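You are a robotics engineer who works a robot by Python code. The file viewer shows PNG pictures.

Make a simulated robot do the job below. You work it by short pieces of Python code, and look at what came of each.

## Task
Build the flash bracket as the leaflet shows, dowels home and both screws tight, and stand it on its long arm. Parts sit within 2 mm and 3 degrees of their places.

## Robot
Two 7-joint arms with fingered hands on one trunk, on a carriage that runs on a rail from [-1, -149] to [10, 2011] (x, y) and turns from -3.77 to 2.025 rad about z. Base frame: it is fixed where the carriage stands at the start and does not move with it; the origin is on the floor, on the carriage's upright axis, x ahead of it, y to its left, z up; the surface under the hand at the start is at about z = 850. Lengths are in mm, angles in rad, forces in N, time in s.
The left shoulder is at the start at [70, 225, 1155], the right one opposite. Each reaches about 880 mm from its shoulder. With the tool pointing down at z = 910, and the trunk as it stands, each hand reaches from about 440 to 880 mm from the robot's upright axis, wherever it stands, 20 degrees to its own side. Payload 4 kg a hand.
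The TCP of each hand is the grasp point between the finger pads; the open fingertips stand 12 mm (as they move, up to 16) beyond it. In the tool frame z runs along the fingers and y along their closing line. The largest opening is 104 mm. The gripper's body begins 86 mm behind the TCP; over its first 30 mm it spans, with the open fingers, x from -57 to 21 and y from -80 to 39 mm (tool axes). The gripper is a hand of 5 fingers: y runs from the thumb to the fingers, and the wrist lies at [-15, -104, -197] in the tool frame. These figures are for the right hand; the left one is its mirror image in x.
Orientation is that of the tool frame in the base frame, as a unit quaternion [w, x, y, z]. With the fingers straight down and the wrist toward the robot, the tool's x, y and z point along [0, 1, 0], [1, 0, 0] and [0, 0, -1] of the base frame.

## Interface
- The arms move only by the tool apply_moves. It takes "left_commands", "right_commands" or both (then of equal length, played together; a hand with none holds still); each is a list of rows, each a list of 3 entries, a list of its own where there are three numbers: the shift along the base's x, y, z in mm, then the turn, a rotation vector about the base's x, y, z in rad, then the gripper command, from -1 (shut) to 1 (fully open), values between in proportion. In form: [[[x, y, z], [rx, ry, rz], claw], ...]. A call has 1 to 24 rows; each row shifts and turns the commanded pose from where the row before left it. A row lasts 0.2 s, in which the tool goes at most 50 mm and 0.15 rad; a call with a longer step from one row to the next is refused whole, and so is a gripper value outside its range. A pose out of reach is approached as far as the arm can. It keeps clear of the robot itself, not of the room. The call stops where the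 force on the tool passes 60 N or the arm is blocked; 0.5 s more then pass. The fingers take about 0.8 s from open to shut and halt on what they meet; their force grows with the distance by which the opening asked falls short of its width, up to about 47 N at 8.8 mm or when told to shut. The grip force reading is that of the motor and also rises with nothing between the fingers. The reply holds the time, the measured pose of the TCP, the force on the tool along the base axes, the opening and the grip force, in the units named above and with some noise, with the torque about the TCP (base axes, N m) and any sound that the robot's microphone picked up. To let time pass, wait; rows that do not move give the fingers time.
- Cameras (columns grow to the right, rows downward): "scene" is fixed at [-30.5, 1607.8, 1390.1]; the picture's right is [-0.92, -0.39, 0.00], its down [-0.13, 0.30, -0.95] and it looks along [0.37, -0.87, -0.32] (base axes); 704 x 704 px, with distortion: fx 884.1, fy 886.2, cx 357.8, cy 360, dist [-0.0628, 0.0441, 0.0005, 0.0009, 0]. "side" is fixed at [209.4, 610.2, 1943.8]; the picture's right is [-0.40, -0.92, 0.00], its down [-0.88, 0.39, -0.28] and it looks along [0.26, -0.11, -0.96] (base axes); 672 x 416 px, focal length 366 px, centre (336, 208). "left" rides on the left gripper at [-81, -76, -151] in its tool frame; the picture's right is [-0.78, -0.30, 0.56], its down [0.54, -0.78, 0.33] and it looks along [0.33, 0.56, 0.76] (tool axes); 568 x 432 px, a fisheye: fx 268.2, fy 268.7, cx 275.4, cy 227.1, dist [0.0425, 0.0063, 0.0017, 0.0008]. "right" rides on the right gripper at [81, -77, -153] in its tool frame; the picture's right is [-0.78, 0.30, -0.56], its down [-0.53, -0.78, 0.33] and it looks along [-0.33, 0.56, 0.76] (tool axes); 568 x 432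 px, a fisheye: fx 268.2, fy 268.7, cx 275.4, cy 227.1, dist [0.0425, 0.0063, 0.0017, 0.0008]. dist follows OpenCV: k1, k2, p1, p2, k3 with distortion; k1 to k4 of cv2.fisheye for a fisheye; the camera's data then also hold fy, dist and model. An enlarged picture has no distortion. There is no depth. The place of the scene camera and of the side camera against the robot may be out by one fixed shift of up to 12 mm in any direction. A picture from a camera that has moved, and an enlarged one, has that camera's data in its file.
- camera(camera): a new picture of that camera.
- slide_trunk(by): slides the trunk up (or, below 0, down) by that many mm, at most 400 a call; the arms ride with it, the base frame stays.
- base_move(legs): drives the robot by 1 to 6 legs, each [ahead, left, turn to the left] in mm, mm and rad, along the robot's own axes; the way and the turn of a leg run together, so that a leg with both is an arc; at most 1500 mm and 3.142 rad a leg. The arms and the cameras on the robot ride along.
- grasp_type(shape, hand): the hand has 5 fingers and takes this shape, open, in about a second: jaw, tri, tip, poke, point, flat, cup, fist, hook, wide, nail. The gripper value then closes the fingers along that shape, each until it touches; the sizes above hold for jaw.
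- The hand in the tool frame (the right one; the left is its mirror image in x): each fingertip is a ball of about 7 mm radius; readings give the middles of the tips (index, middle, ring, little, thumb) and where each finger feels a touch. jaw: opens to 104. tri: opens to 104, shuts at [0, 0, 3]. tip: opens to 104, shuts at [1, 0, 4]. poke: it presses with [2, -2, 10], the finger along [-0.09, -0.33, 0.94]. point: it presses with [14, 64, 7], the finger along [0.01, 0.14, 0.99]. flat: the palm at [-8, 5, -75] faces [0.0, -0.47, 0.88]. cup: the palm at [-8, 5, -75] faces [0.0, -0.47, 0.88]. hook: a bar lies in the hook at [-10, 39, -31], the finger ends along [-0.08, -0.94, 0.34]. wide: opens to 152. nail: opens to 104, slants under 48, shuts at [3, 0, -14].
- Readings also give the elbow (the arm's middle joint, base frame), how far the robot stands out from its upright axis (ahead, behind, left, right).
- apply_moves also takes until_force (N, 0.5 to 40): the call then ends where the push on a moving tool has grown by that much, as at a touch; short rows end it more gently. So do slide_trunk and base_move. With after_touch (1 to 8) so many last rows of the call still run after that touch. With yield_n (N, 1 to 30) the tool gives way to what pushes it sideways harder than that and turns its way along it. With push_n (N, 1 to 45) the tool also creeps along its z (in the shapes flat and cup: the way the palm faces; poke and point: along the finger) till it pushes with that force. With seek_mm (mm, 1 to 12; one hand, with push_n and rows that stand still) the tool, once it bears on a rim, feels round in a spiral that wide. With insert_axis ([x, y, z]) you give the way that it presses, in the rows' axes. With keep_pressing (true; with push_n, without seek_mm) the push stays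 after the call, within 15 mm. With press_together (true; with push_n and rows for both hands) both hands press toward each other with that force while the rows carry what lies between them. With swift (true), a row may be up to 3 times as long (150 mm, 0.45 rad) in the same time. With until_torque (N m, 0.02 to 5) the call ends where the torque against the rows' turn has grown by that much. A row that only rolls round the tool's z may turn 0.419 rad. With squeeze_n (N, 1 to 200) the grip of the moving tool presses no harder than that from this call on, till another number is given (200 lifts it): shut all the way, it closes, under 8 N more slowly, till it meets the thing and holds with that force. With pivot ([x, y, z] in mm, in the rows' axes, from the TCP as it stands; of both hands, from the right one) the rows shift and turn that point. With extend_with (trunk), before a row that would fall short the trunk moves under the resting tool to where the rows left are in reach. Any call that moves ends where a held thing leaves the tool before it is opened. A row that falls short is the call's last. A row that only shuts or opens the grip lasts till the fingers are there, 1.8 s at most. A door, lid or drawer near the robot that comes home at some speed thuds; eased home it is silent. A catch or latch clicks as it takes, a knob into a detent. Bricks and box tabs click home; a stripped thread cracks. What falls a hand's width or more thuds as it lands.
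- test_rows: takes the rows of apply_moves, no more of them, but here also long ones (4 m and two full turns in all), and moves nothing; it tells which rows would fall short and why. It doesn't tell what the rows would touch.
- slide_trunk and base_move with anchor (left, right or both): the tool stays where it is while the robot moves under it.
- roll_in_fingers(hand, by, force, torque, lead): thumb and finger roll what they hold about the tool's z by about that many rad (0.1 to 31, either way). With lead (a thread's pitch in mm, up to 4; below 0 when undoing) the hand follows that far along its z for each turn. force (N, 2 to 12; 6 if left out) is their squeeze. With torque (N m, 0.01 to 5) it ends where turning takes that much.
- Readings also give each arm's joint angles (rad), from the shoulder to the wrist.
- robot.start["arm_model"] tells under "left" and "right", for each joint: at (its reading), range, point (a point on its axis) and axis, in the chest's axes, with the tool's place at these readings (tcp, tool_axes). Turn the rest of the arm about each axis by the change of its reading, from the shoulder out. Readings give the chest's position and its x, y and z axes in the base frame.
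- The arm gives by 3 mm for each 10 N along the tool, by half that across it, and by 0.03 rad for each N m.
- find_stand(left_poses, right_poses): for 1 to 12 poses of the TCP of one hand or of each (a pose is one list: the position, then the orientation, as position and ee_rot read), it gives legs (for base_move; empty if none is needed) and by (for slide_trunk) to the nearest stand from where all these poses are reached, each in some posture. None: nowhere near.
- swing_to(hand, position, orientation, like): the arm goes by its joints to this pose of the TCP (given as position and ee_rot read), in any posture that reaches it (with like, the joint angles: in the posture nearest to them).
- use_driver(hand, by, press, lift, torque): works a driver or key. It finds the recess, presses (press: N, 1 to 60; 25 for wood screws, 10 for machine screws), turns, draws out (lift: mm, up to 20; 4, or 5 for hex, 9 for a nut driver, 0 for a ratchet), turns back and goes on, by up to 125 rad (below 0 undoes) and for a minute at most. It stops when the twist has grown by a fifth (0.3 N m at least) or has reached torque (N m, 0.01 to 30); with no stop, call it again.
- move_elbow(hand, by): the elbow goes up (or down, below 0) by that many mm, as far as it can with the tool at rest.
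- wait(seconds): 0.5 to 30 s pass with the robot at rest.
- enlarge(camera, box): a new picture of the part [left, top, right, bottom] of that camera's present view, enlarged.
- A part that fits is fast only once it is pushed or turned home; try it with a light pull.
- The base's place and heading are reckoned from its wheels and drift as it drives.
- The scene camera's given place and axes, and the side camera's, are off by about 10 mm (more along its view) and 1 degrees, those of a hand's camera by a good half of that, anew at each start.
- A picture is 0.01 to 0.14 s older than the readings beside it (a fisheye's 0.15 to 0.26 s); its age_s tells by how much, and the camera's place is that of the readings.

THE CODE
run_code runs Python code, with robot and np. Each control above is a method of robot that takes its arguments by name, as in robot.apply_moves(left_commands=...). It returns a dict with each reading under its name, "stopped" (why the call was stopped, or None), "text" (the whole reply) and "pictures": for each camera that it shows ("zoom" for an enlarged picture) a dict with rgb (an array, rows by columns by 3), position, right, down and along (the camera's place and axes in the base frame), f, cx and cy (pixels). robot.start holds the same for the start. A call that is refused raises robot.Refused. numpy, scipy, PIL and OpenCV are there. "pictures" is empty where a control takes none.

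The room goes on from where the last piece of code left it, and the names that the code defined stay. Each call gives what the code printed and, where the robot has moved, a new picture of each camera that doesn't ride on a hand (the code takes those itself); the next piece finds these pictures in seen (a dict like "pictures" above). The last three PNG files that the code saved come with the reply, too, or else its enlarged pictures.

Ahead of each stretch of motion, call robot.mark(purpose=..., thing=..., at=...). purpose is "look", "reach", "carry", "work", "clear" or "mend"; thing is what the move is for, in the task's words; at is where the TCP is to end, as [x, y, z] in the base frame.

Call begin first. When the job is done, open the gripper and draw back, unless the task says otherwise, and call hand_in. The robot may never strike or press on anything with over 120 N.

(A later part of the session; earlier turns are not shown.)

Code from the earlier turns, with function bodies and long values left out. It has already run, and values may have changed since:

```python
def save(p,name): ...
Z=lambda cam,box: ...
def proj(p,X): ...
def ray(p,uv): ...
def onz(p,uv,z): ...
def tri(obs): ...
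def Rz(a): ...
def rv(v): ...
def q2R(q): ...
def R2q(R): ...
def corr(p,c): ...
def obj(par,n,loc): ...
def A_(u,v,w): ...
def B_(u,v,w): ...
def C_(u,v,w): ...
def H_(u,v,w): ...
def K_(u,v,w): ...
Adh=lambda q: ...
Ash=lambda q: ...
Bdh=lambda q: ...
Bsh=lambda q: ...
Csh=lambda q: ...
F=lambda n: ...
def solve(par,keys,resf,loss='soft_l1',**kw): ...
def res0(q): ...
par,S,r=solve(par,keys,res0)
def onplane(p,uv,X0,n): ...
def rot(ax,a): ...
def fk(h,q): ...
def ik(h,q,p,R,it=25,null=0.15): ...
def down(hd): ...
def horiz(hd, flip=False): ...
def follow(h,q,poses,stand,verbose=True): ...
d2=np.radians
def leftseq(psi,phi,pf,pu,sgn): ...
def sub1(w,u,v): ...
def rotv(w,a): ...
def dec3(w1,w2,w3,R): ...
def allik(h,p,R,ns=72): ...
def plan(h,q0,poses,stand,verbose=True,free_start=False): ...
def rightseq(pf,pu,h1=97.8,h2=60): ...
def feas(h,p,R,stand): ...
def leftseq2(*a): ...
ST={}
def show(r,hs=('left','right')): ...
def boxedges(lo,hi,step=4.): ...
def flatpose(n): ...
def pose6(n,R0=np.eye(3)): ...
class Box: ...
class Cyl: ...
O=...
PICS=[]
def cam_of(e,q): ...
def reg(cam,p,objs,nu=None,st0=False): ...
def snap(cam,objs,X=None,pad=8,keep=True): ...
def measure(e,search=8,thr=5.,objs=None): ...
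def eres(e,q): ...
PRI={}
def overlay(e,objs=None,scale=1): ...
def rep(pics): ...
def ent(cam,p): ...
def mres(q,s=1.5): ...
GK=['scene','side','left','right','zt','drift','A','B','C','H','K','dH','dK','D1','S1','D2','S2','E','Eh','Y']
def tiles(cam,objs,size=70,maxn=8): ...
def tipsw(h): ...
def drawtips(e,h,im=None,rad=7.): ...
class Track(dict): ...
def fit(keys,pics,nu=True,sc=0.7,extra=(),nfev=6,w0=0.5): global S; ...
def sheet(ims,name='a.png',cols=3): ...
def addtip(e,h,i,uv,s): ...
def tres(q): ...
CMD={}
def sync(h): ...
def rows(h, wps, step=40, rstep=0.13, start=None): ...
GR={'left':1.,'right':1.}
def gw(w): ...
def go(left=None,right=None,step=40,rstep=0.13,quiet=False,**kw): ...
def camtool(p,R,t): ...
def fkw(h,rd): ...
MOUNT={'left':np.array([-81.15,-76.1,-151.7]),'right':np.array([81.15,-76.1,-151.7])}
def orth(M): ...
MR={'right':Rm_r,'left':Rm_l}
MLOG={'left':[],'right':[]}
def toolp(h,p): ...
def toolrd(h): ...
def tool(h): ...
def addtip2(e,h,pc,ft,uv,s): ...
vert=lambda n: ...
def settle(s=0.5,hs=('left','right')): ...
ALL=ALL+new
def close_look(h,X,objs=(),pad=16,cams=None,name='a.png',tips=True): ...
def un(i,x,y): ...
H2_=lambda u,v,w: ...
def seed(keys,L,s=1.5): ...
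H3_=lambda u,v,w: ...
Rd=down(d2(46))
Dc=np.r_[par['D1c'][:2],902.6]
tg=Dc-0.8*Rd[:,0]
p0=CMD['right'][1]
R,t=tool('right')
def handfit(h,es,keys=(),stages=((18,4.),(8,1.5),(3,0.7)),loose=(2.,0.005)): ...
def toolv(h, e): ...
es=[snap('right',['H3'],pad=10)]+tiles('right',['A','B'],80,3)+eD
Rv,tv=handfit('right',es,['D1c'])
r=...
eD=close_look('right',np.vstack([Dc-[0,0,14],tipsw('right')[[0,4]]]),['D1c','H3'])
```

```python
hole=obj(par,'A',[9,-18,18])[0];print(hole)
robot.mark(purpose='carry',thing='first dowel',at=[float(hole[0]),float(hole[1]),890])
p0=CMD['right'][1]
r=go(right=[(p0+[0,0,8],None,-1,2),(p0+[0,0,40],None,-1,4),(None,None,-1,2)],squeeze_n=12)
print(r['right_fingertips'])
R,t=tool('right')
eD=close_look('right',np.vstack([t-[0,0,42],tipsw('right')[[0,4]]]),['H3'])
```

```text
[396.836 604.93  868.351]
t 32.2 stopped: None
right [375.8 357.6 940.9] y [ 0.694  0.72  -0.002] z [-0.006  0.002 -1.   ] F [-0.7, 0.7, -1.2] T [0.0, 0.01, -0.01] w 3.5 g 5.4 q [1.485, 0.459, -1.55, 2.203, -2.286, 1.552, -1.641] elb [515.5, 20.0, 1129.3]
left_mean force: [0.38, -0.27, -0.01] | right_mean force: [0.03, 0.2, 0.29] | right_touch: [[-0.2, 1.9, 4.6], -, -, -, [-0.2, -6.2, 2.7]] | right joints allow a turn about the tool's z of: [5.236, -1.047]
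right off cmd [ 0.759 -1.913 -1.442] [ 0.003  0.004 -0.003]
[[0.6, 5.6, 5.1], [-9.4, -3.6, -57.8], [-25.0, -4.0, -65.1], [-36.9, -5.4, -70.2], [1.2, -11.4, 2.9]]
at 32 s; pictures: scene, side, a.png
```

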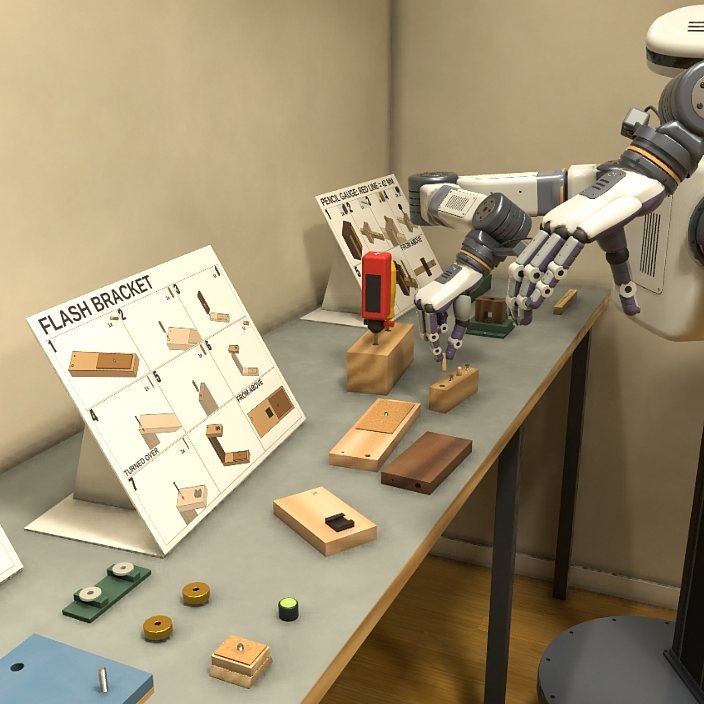

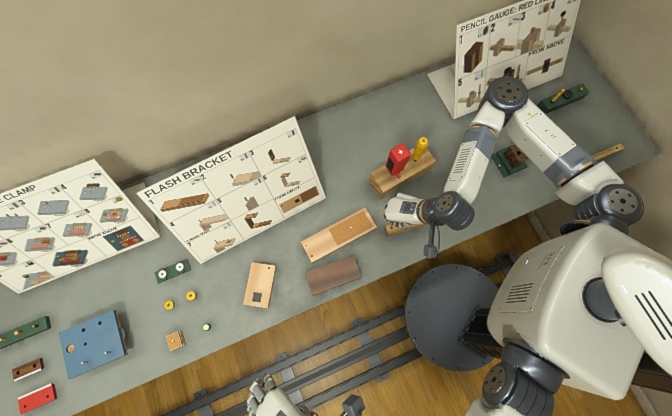

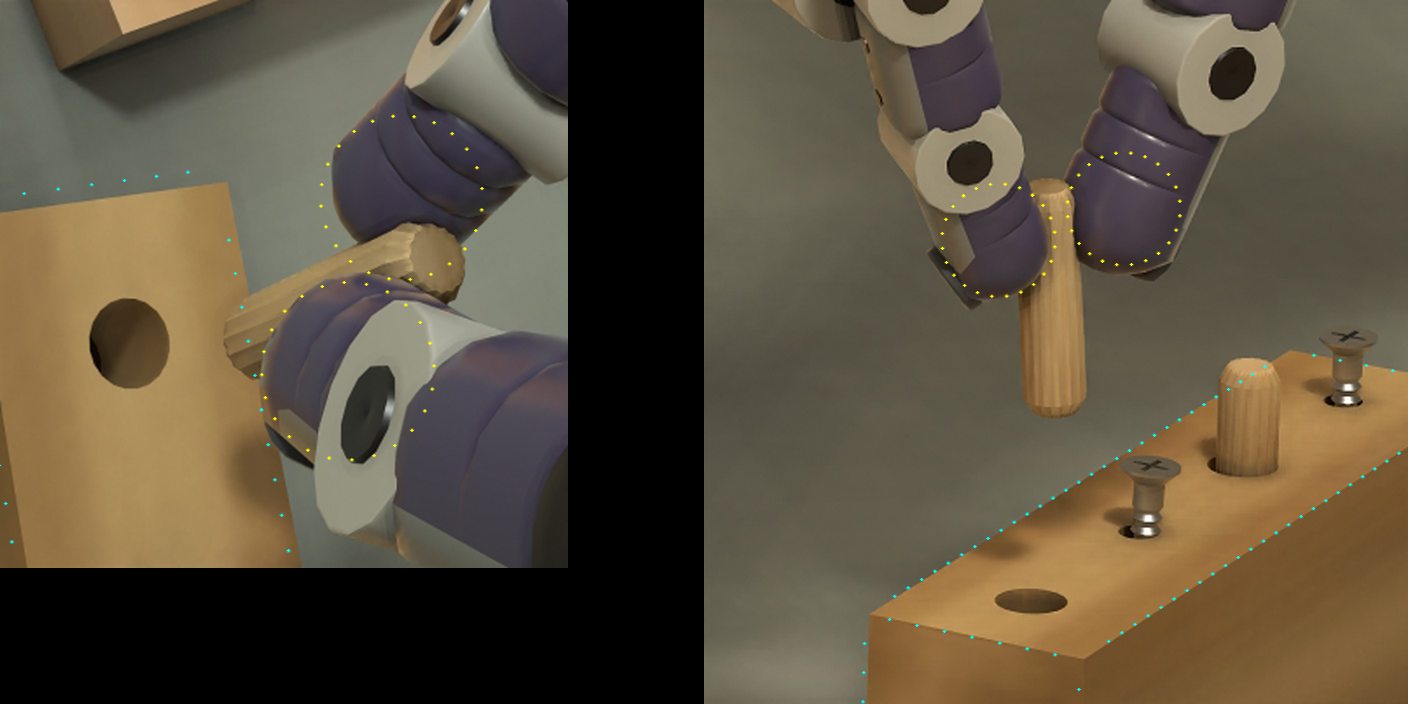

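```python
class Dowel(Cyl):
    def vis(s,q,cp):
        v,T=Cyl.vis(s,q,cp);R,t=s.pose(q);X=s.pts(q,cp);n=2*len(s.z)
        for k,(z,rr) in enumerate(s.rings):
            P_=X[n+16*k:n+16*k+16];rad=P_-(t+R[:,2]*z);rad/=np.linalg.norm(rad,axis=1,keepdims=True);d=cp-P_;d/=np.linalg.norm(d,axis=1,keepdims=True);sg=1 if z>-1 else -1
            v[n+16*k:n+16*k+16]=((d@R[:,2])*sg>0.05)|(((0.87*rad+0.5*sg*R[:,2])*d).sum(1)>0.1)
        return v,T
def newdowel(n,top,rot_=(0,0,0),z0=-27,z1=-3.5):
    par[n]=np.r_[top,rot_];PRI[n]=(par[n].copy(),np.r_[10,10,10,0.2,0.2,0.001]);O[n]=Dowel(pose6(n),3.95,z0,z1,20,[(0,2.6),(-30,2.6)])
def dpt(n,z): return lambda q:(q[n][:3]+rv(q[n][3:])[:,2]*z)[None]
def tipmask(e,h,rad=8.5):
    c=cam_of(e,par);R,t=tool(h);T=tipsw(h)[[0,4]];Pm=np.vstack([T+k*(-R[:,2]+0.4*np.outer([1,-1],R[:,1])) for k in (0,5,10,15,20,25)]);uv=proj(c,Pm);rr=rad*c['f']/((Pm-c['position'])@c['along'])
    e['mask']=lambda u,o:(np.linalg.norm(u[:,None]-uv[None],axis=2)>rr[None]).all(1)
newdowel('d1',t+[0,0,2.5])
es=eD+[snap('right',['H3'],pad=10)]
eD[0]['objs']=['H3'];handfit('right',[es[0],es[2]])
seed(['d1'],[(eD[0],dpt('d1',0),(438,258)),(eD[0],dpt('d1',-28),(250,338)),(eD[1],dpt('d1',0),(1048-704,187)),(eD[1],dpt('d1',-30),(1056-704,409))],3)
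print(par['d1'])
eL=snap('left',['d1'],pad=20)
for e in eD: e['objs']=['H3','d1']
for srch,sc_ in ((6,1.5),(3,0.7)):
    for e in eD: measure(e,srch)
    fit(['d1'],es,sc=sc_,nfev=5)
Rv,tv=toolv('right',eD[0]);print(par['d1'],S['d1'],'in tool: top',Rv.T@(par['d1'][:3]-tv),'axis',Rv.T@rv(par['d1'][3:])[:,2],tv)
sheet([overlay(e) for e in eD+[eL]])
```

```text
[('right', 18, 0.34), ('right', 121, 0.09)]
nr11 [-1.178 -1.423 -0.12   0.    -0.     0.001]
seed res 3.540619631800837
[376.25  357.88  943.929  -0.058   0.074  -0.   ]
Traceback (most recent call last):
  File "code35", line 20, in <module>
    eL=snap('left',['d1'],pad=20)
  File "code14", line 56, in snap
    z=Z(cam,box); nu=('n%s%d'%(cam[0],MOM[0])) if cam in('left','right') else None
  File "code2", line 2, in <lambda>
    Z=lambda cam,box: robot.enlarge(camera=cam,box=box)['pictures']['zoom']
                      ~~~~~~~~~~~~~^^^^^^^^^^^^^^^^^^^^
Refused: 569 is not a number from 0 to 568
at 32 s; pictures: 240_zoom.png
```

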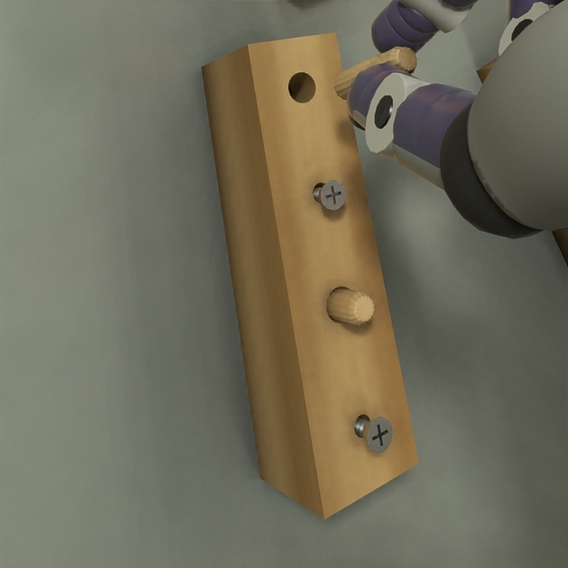

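```python
Rv,tv=toolv('right',eD[0])
def align(a,b):
    x=np.cross(a,b);s=np.linalg.norm(x);return rv(x/s*np.arctan2(s,a@b)) if s>1e-9 else np.eye(3)
def relmove(h,Rv,tv,dR,piv,new):
    # rigid move about the seen point piv, applied as a change of the commanded pose
    R0,p0=CMD[h];return p0+(np.array(new)+dR@(tv-piv)-tv),dR@R0
ax=rv(par['d1'][3:])[:,2];tip=par['d1'][:3]-30*ax
dR=Rz(d2(9))@align(ax,np.array([0,0,1.]))
p1,R1_=relmove('right',Rv,tv,dR,tip,hole+[0,0,8])
r=go(right=[(p1+[-2,-20,22],R1_,-1,6),(p1+[0,0,8],None,-1,1),(p1,None,-1,2),(None,None,-1,3)])
print(r['right_fingertips'])
newdowel('d1',hole+[0,0,38])
X=np.vstack([hole,hole+[0,0,42]])
es=[snap('right',['A','d1'],X,pad=22),snap('scene',['A','d1'],X,pad=24),snap('left',['A','d1'],X,pad=16)]+tiles('right',['A','B','C'],90,4)
sheet([overlay(e) for e in es[:3]])
```

```text
t 33.9 stopped: stopped in row 7 (right hand): the held thing left the tool; the commanded pose is now the measured one
right [390.8 536.  930.6] y [0.602 0.796 0.066] z [ 0.041  0.052 -0.998] F [0.6, -0.1, -0.2] T [0.05, 0.01, 0.0] w 0.2 g 12.1 q [1.489, 0.063, -1.588, 1.574, -2.325, 1.288, -1.883] elb [467.1, 146.0, 1129.1]
right joints allow a turn about the tool's z of: [1.222, -0.698] | heard: thud | stopped in row 7 (right hand): the held thing left the tool; the commanded pose is now the measured one
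right off cmd [ -6.032 -68.13   24.187] [-0.016  0.023 -0.04 ]
[[4.0, -3.0, 0.2], [-9.4, -3.6, -57.8], [-25.0, -4.0, -65.1], [-36.9, -5.4, -70.2], [-4.2, -0.2, -0.8]]
sheet scale 0.8522727272727273
at 34 s; pictures: scene, side, a.png
```

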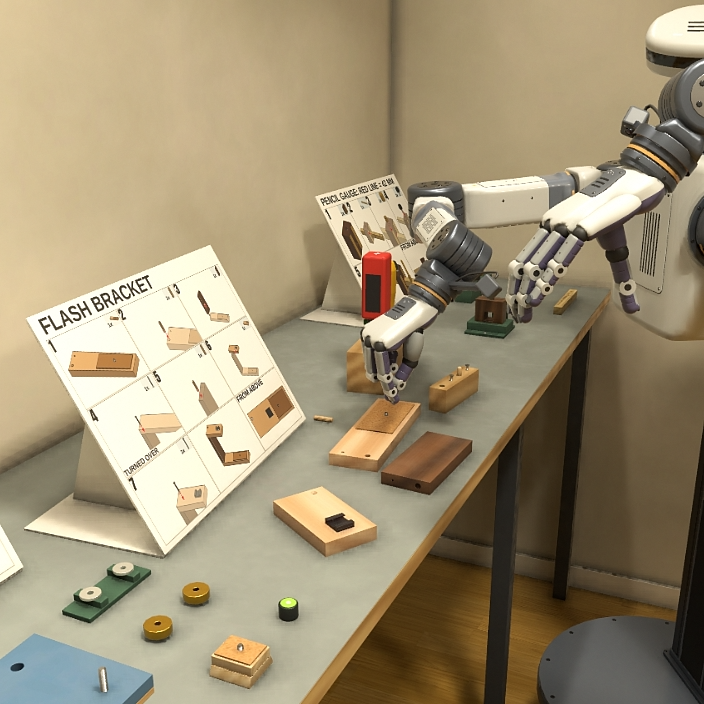

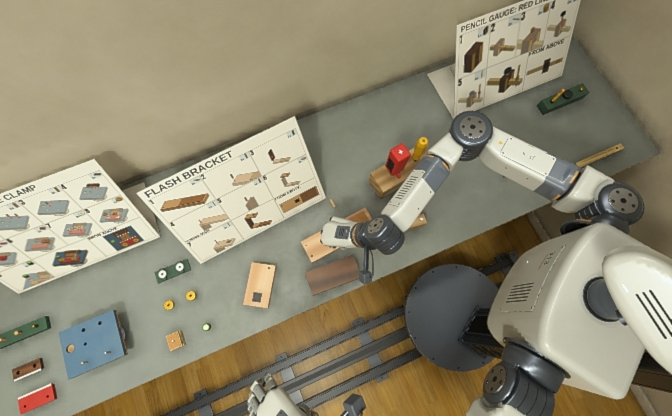

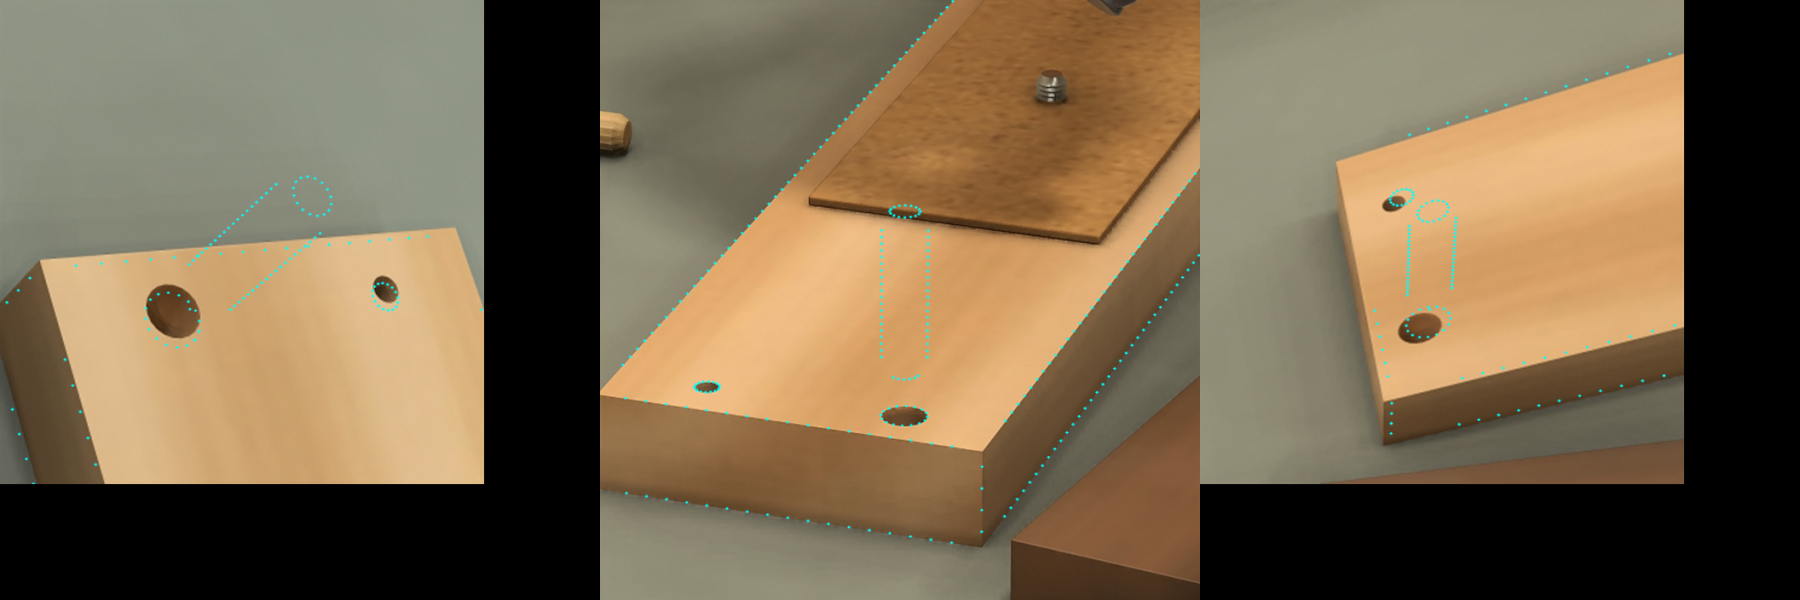

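```python
r=settle(hs=('right',));sync('right')
sc=corr(seen['scene'],par['scene']);sd=corr(seen['side'],par['side'])
Xd=onz(sc,(323,419),854.3)[0];print(Xd,onz(sd,(333,203),854.3))
es=[snap('scene',[],Xd[None],pad=30),snap('right',[],Xd[None],pad=30),snap('left',[],Xd[None],pad=30),snap('side',[],Xd[None],pad=30)]
sheet([overlay(e) for e in es],'a.png',2)
e3=tiles('right',['A','B','C'],90,5)+tiles('left',['A','B'],80,3)+[snap('left',['C'])]
eS=[snap('scene',['H3','D2c','S1c','S2c'],pad=10),snap('scene',['A','B'])]
for h in('right','left'): print(handfit(h,[e for e in e3 if e['cam']==h])[1],tool(h)[1],ST[h+'_position'])
measure(eS[1],4);rep(eS[1:])
sheet([overlay(e) for e in eS],'b.png',2)
```

```text
t 34.5 stopped: None
right [390.  538.  929.1] y [0.602 0.796 0.064] z [ 0.042  0.049 -0.998] F [-0.4, 0.4, 0.5] T [0.01, 0.03, -0.01] w 0.0 g 11.5 q [1.489, 0.063, -1.588, 1.574, -2.325, 1.288, -1.883] elb [467.1, 146.0, 1129.1]
left_mean force: [0.12, -0.23, -0.41] | right_mean force: [0.16, -0.1, 0.41]
[524.641 483.037 854.3  ] [[523.475 481.571 854.3  ]]
[('right', 125, 0.08), ('right', 39, 0.77), ('right', 22, 0.46), ('right', 62, 0.38), ('right', 116, 0.31)]
nr13 [ 0.132  0.336  0.091  0.001 -0.005 -0.001]
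[390.202 538.445 930.074] [390.608 538.396 930.593] [390.0, 538.0, 929.1]
[('left', 292, 0.25), ('left', 64, 0.54), ('left', 219, 0.22), ('left', 169, 0.09)]
nl13 [-0.292 -0.741 -0.392 -0.     0.     0.001]
[ 110.137  752.639 1144.221] [ 109.643  752.707 1143.559] [109.2, 751.9, 1144.1]
[('scene', 444, 0.14)]
at 34 s; pictures: scene, side, a.png, b.png
```

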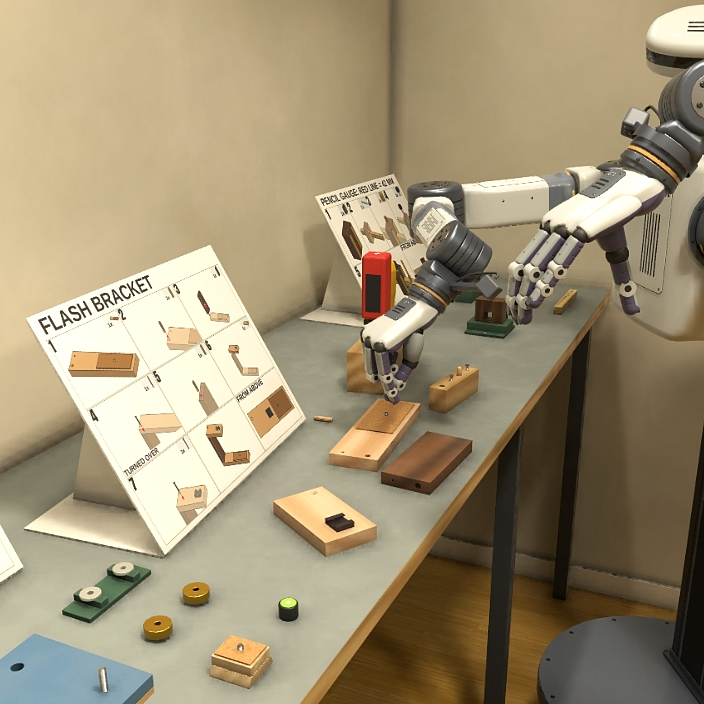

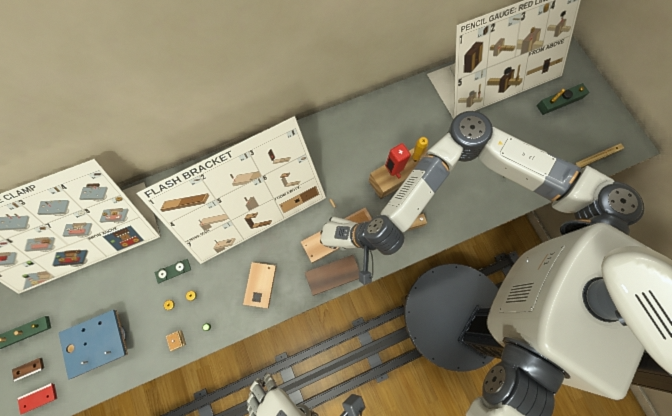

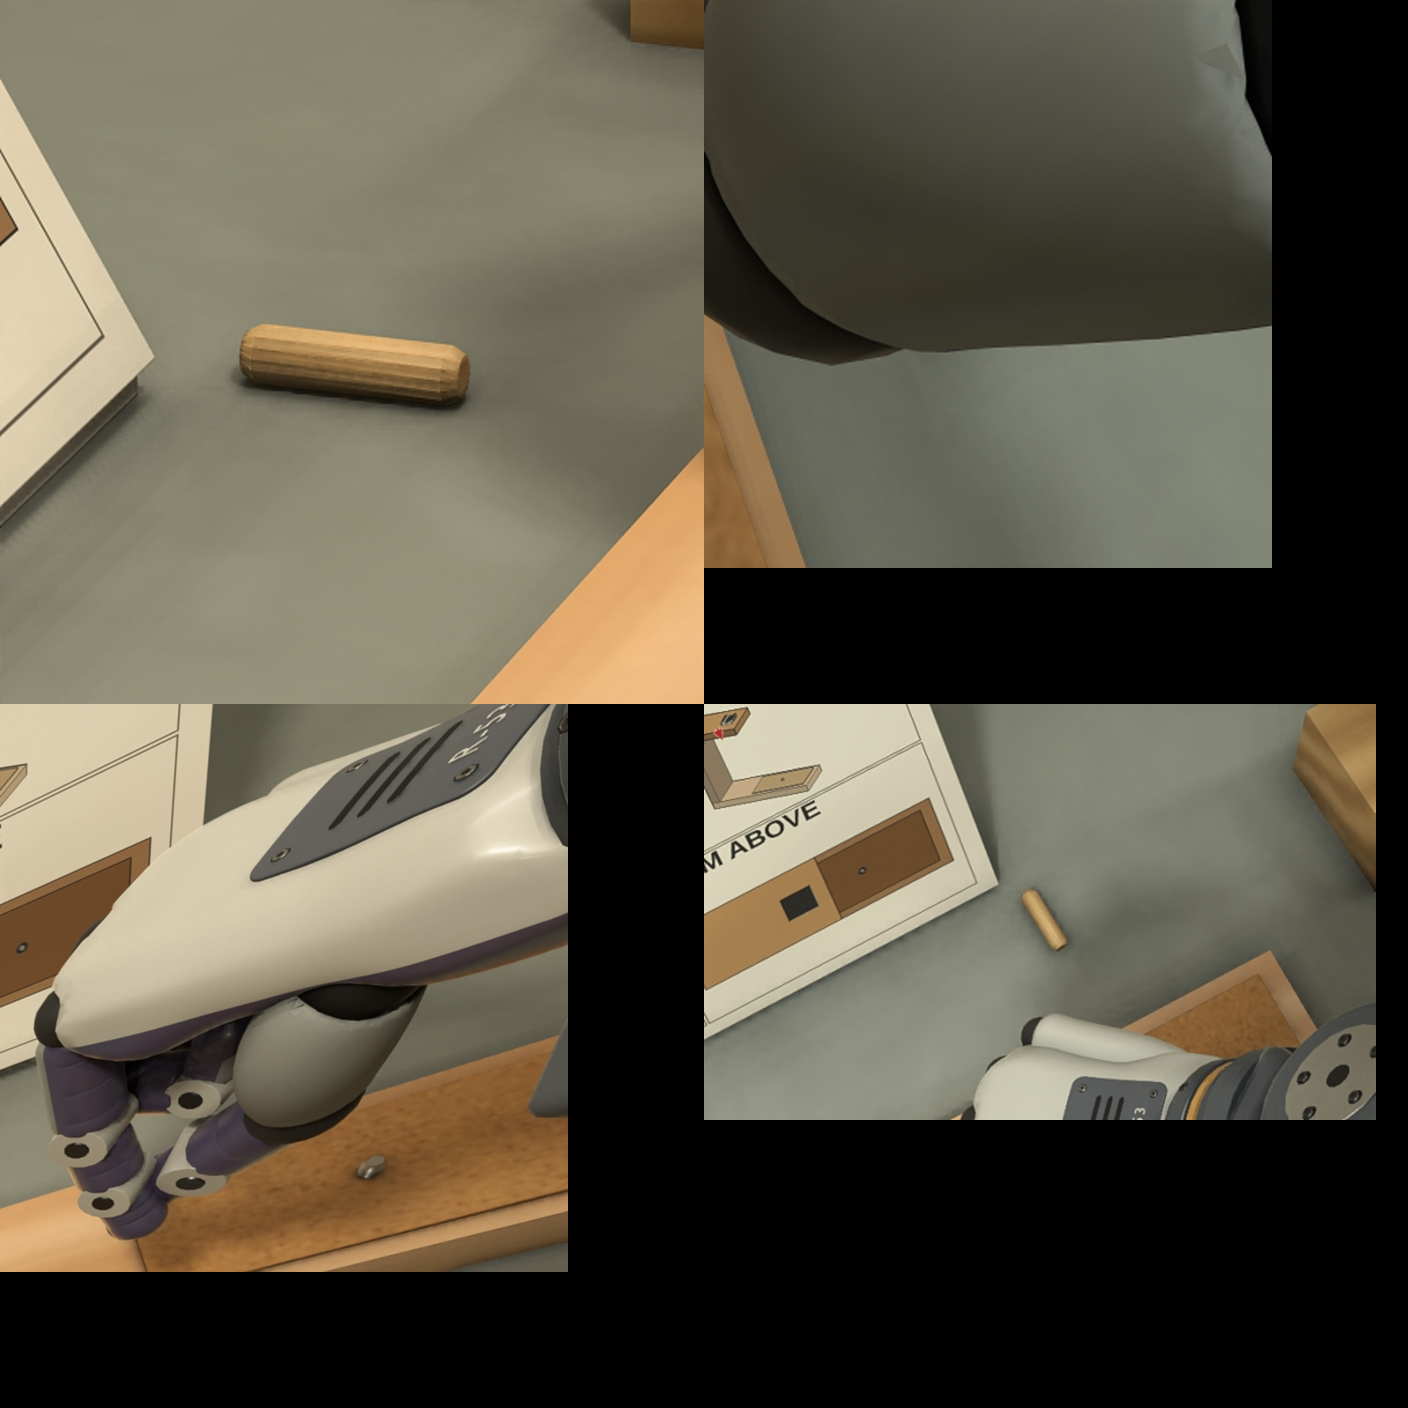

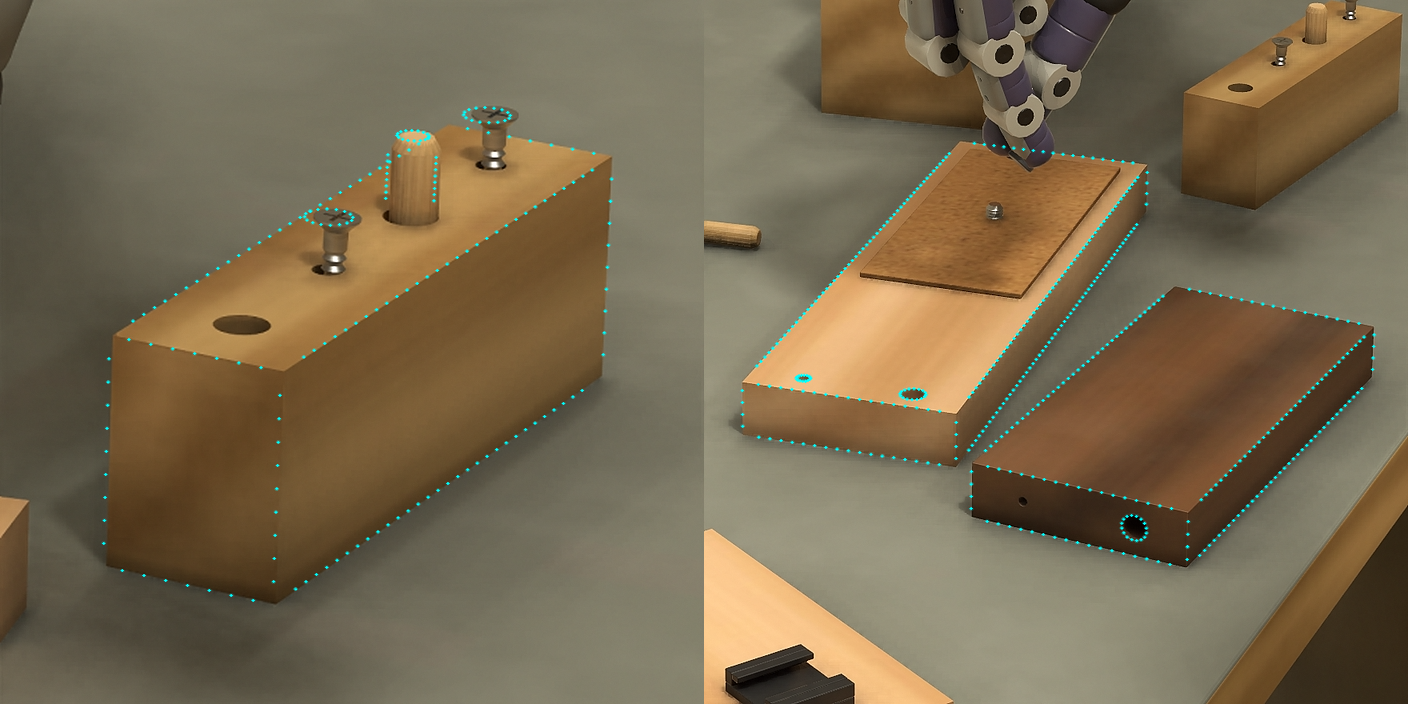

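```python
extraE=[e for e in PICS if e.get('nu') in('nr7','nr9','nr13','nl13') and e['m']]
for e in extraE:
    for k in list(e['m']):
        if k not in('A','B','C','H2','H3'): e['m'].pop(k)
for k in('nr3','nl3','nr7','nr9','nr13','nl13','nl0'): PRI[k]=(np.zeros(6),np.r_[[0.7]*3,[0.0015]*3])
ALL2=ALL+extraE
for e in ALL2: measure(e,3,objs=list(e['m'])) if e['m'] else None
fit(GK+['H2','H3'],ALL2,extra=[lambda q:mres(q,4),tres],nfev=6)
for k in GK[:11]+['H3','nl0','nl1','nr1','nl3','nr3','nr7','nr9','nr13','nl13']: print(k,par[k],S[k])
print(tres(par))
par['H4']=par['H3'].copy();O['H4']=Box(flatpose('H4'),par['dH'].copy());eS[0]['objs']=['H4']
for srch,sc_ in ((10,2.5),(3,0.7)):
    measure(eS[0],srch);fit(['H4'],eS[:1],sc=sc_)
print(par['H4'],S['H4'])
D2p=obj(par,'H4',[75,0,53])[0];print(D2p,onz(cam_of(eS[0],par),(415,135),par['zt'][0]+53))
```

```text
scene [ 7.5   16.062  1.516  0.002 -0.019 -0.007] [1.761 0.558 0.633 0.    0.002 0.001]
side [ -3.109 -13.877  10.287  -0.011   0.004  -0.001] [2.573 2.859 0.683 0.003 0.002 0.002]
left [  5.99    0.665 -15.227  -0.003   0.009   0.006] [0.51  0.45  0.691 0.001 0.001 0.001]
right [-0.266  0.361  8.458 -0.004 -0.002 -0.004] [0.426 0.417 0.615 0.001 0.001 0.001]
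zt [850.551] [0.457]
drift [-0.669  0.14  -0.001] [1.123 1.125 0.002]
A [414.017 614.917  -1.484] [0.417 0.481 0.002]
B [326.767 643.663  -1.636] [0.42  0.464 0.002]
C [431.32  741.466   2.587] [0.474 0.492 0.002]
H [358.126 366.044  -1.565] [0.556 0.471 0.002]
K [511.248 345.102  -1.438] [0.589 0.56  0.002]
H3 [378.221 373.25   -1.716] [0.564 0.491 0.002]
nl0 [ 0.028  0.043  0.01   0.    -0.     0.   ] [0.622 0.662 0.559 0.001 0.001 0.001]
nl1 [-0.365  0.073 -0.518  0.    -0.001 -0.001] [0.542 0.559 0.487 0.001 0.001 0.001]
nr1 [-0.774 -1.784  0.626 -0.001 -0.    -0.001] [0.506 0.575 0.505 0.001 0.001 0.001]
nl3 [-0.202 -0.454  0.066  0.     0.     0.   ] [0.478 0.475 0.454 0.001 0.001 0.001]
nr3 [-0.598  0.961 -0.426 -0.001  0.002  0.   ] [0.365 0.342 0.361 0.001 0.001 0.001]
nr7 [-0.355  0.049  0.322 -0.    -0.001  0.   ] [0.381 0.341 0.364 0.001 0.001 0.001]
nr9 [-0.557 -0.642  0.299  0.    -0.002  0.001] [0.369 0.346 0.362 0.001 0.001 0.001]
nr13 [-0.182  0.655 -0.375 -0.    -0.001 -0.001] [0.355 0.346 0.372 0.001 0.001 0.001]
nl13 [-0.086 -0.51  -0.262  0.     0.     0.   ] [0.478 0.481 0.455 0.001 0.001 0.001]
[ 0.323  0.461  0.168  0.452  0.054  0.961  0.565 -1.087  1.34   0.841  0.412  0.108  0.54  -0.175  1.141 -1.16  -0.518  1.574  1.749 -0.511]
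[377.835 373.17   -1.712] [0.058 0.101 0.001]
[367.296 298.914 903.551] [[366.954 298.987 903.551]]
at 34 s; pictures: none, as the robot has not moved
```

```python
robot.mark(purpose='mend',thing='dowel for the long arm',at=[367,299,902])
Rd=down(d2(25));Dc=np.array([367.0,299.0,902.9]);sync('right');GR['right']=-1.
r=go(right=[((385,490,936),down(d2(48)),gw(24),2),(Dc+[0,0,22]-0.8*Rd[:,0],Rd,gw(24),5),(None,None,None,4)],squeeze_n=5)
print(r['right_fingertips'])
par['D2d']=np.r_[Dc[:2],903.5,0,0,0];PRI['D2d']=(par['D2d'].copy(),np.r_[2,2,0.2,0.03,0.03,0.001]);O['D2d']=Cyl(pose6('D2d'),3.95,-11,-3.5,8,[(0,2.6)])
def here(h,objs,extra=()):
    es=[snap(h,['H4'],pad=10)]+tiles(h,objs,90,3)+list(extra);return es
Rv,tv=None,None
es=here('right',['A','B']);Rv,tv=handfit('right',es)
print(tv,tool('right')[1],ST['right_position'],Rv)
eD=close_look('right',np.vstack([Dc-[0,0,14],tipsw('right')[[0,4]]]),['D2d','H4'])
```

```text
t 36.9 stopped: None
right [366.7 297.5 924.7] y [ 0.903  0.43  -0.001] z [ 0.001 -0.003 -1.   ] F [0.0, 0.3, -0.1] T [-0.02, -0.01, 0.03] w 22.9 g 0.1 q [1.562, 0.447, -1.682, 2.349, -2.241, 1.775, -1.155] elb [515.5, 25.1, 1146.7]
left_mean force: [0.0, 0.11, 0.19] | right_mean force: [-0.31, -0.28, -0.11] | right joints allow a turn about the tool's z of: [4.712, -1.396]
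right off cmd [-0.337 -0.285  0.554] [-0.001 -0.001  0.004]
[[0.2, 18.5, 4.0], [-8.9, -3.3, -46.8], [-25.7, -6.7, -55.2], [-35.6, -8.6, -63.1], [0.5, -20.2, 2.7]]
[('right', 117, 0.17), ('right', 246, 0.12), ('right', 189, 0.15), ('right', 40, 0.25)]
nr14 [-0.855  0.383 -0.124 -0.001 -0.001 -0.001]
[366.13  298.126 924.892] [367.001 297.99  925.454] [366.7, 297.5, 924.7] [[-0.427  0.904  0.   ]
 [ 0.904  0.427 -0.002]
 [-0.002 -0.001 -1.   ]]
at 37 s; pictures: scene, side, a.png
```

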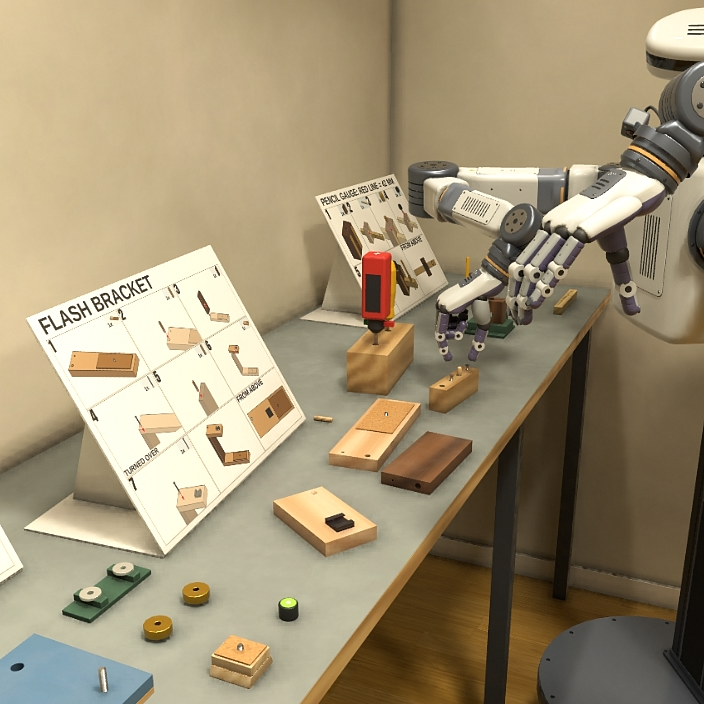

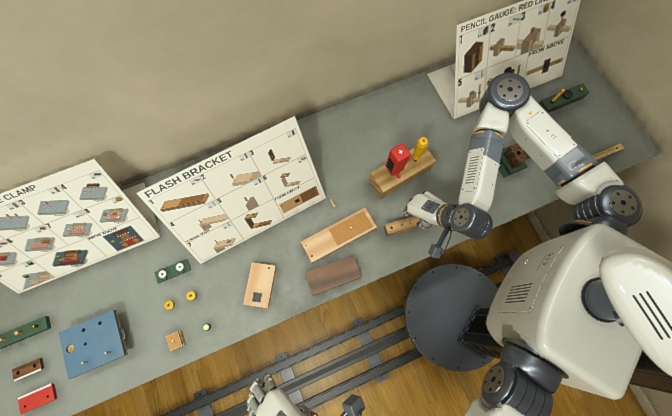

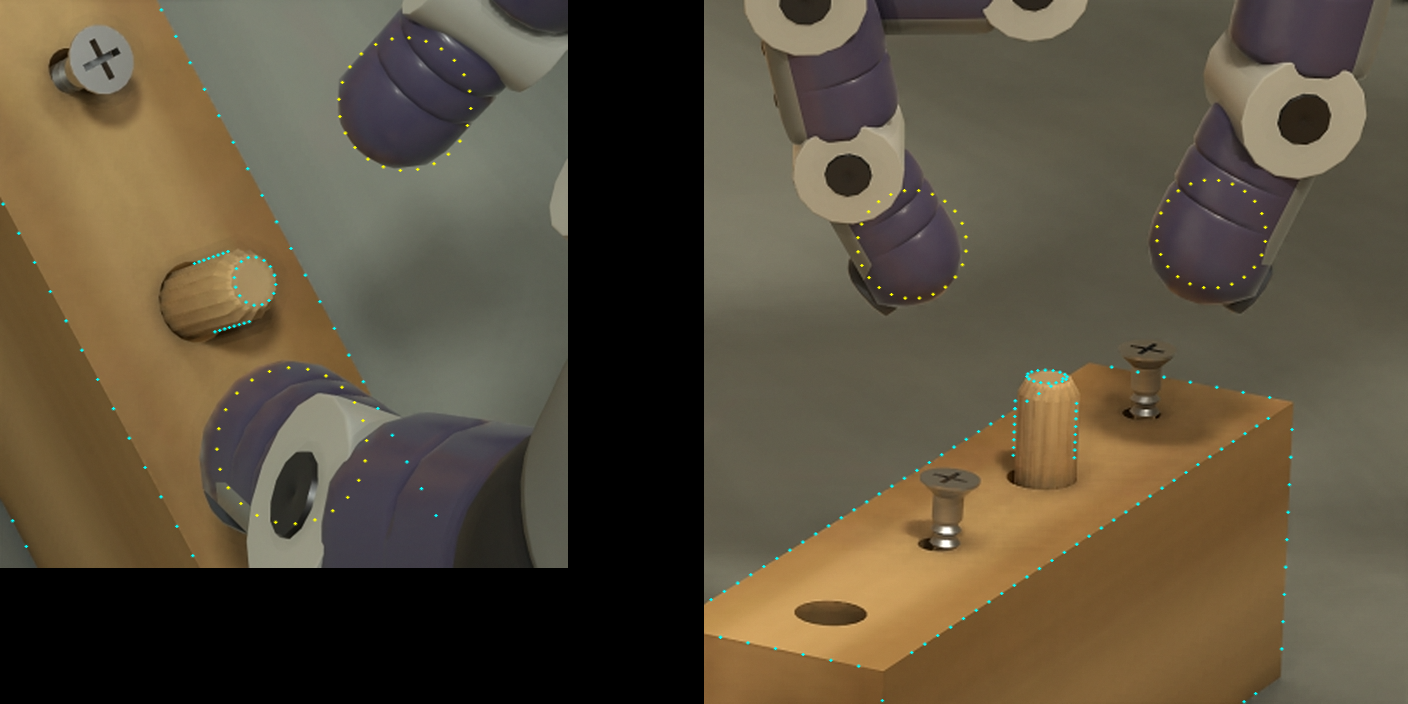

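```python
robot.mark(purpose='reach',thing='dowel for the long arm',at=[368,299,902])
tg=np.array([368.2,299.1,902.2]);d=tg-tv;p0=CMD['right'][1]
r=go(right=[(p0+d*[1,1,0.5],None,None,1),(p0+d,None,None,2),(None,None,None,3)])
print(r['right_fingertips'])
es=here('right',['A','B']);Rv,tv=handfit('right',es)
print(tv,tool('right')[1],ST['right_position'],'dowel in tool',Rv.T@(par['D2d'][:3]-tv))
eD=close_look('right',np.vstack([Dc-[0,0,14],tipsw('right')[[0,4]]]),['D2d','H4'])
```

```text
t 38.1 stopped: None
right [368.8 299.5 900.9] y [ 0.903  0.43  -0.001] z [ 0.001 -0.003 -1.   ] F [-0.8, 0.3, -0.5] T [-0.01, -0.01, 0.01] w 22.9 g 0.1 q [1.525, 0.447, -1.735, 2.332, -2.311, 1.749, -1.148] elb [515.8, 25.9, 1135.4]
left_mean force: [0.05, 0.19, 0.24] | right_mean force: [0.16, -0.1, 0.42] | right joints allow a turn about the tool's z of: [4.712, -1.396]
right off cmd [-0.97   0.291  1.449] [-0.001 -0.     0.004]
[[0.2, 18.5, 4.0], [-8.9, -3.3, -46.8], [-25.7, -6.7, -55.2], [-35.6, -8.6, -63.1], [0.5, -20.2, 2.7]]
[('right', 109, 0.19), ('right', 246, 0.13), ('right', 206, 0.09), ('right', 85, 0.16)]
nr15 [-0.849  0.677  1.277 -0.     0.    -0.002]
[368.466 299.336 902.025] [368.438 299.54  903.656] [368.8, 299.5, 900.9] dowel in tool [ 0.319 -1.47  -1.474]
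at 38 s; pictures: scene, side, a.png
```

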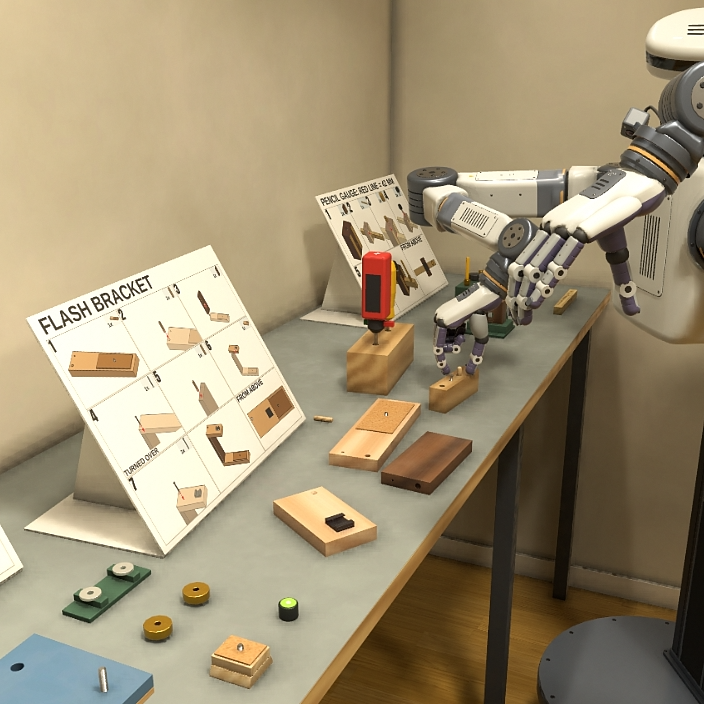

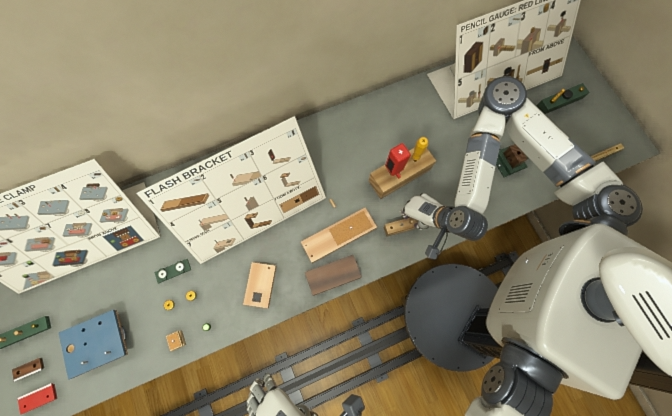

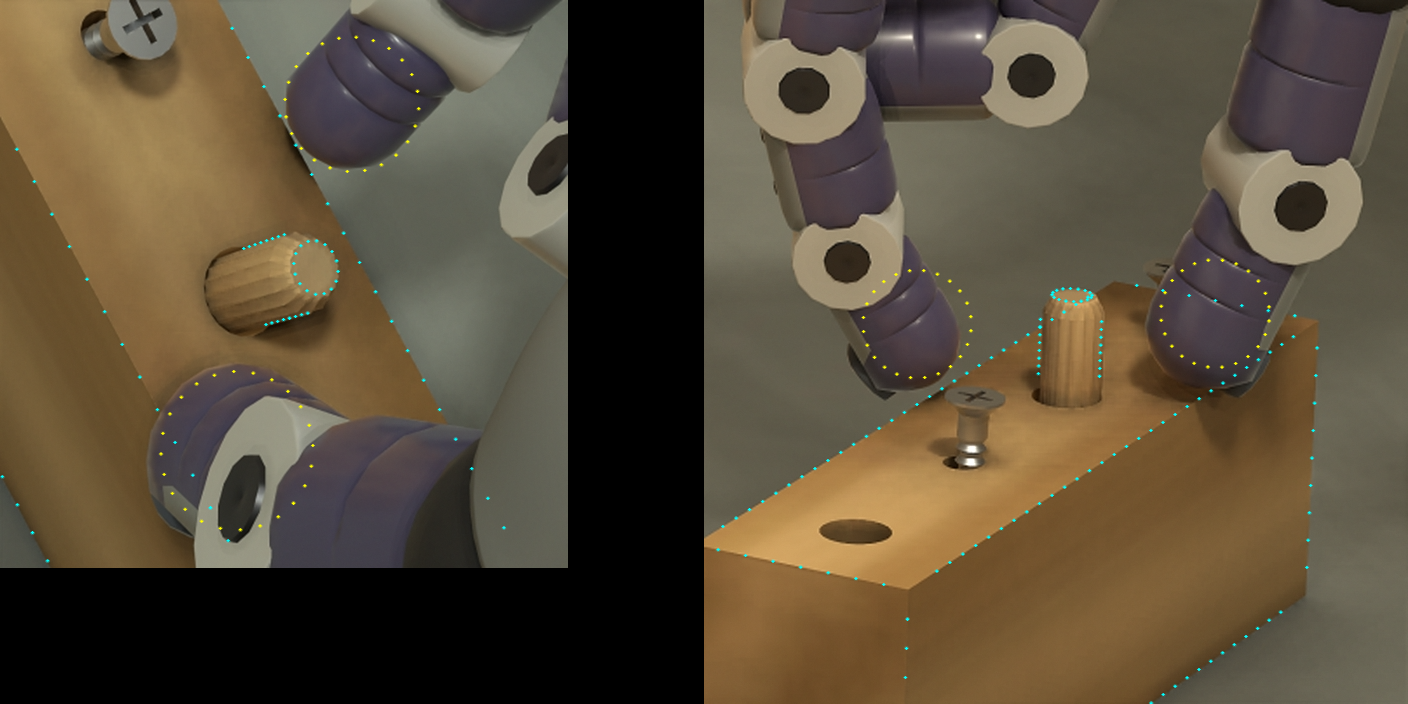

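```python
r=go(right=[(CMD['right'][1]+[0,0,0.3],None,-1,1),(None,None,-1,3)],squeeze_n=5)
print(r['right_fingertips'])
eD=close_look('right',np.vstack([Dc-[0,0,14],tipsw('right')[[0,4]]]),['D2d','H4'])
```

```text
t 40.2 stopped: None
right [369.1 298.4 901.2] y [ 0.907  0.421 -0.001] z [ 0.001 -0.003 -1.   ] F [-0.8, -0.7, 0.3] T [-0.01, 0.03, 0.0] w 5.7 g 5.0 q [1.525, 0.445, -1.731, 2.328, -2.306, 1.754, -1.143] elb [514.4, 22.7, 1136.0]
left_mean force: [-0.13, -0.08, 0.02] | right_mean force: [0.19, -0.37, 0.15] | right_touch: [[2.1, 4.4, 2.8], -, -, -, [1.7, -3.7, 3.7]] | right joints allow a turn about the tool's z of: [4.712, -1.396]
right off cmd [-0.376 -0.883 -0.193] [-0.002 -0.    -0.004]
[[1.1, 9.3, 4.0], [-8.2, -3.3, -55.9], [-24.9, -5.7, -62.4], [-35.9, -6.9, -67.8], [-0.5, -8.6, 3.4]]
at 40 s; pictures: scene, side, a.png
```

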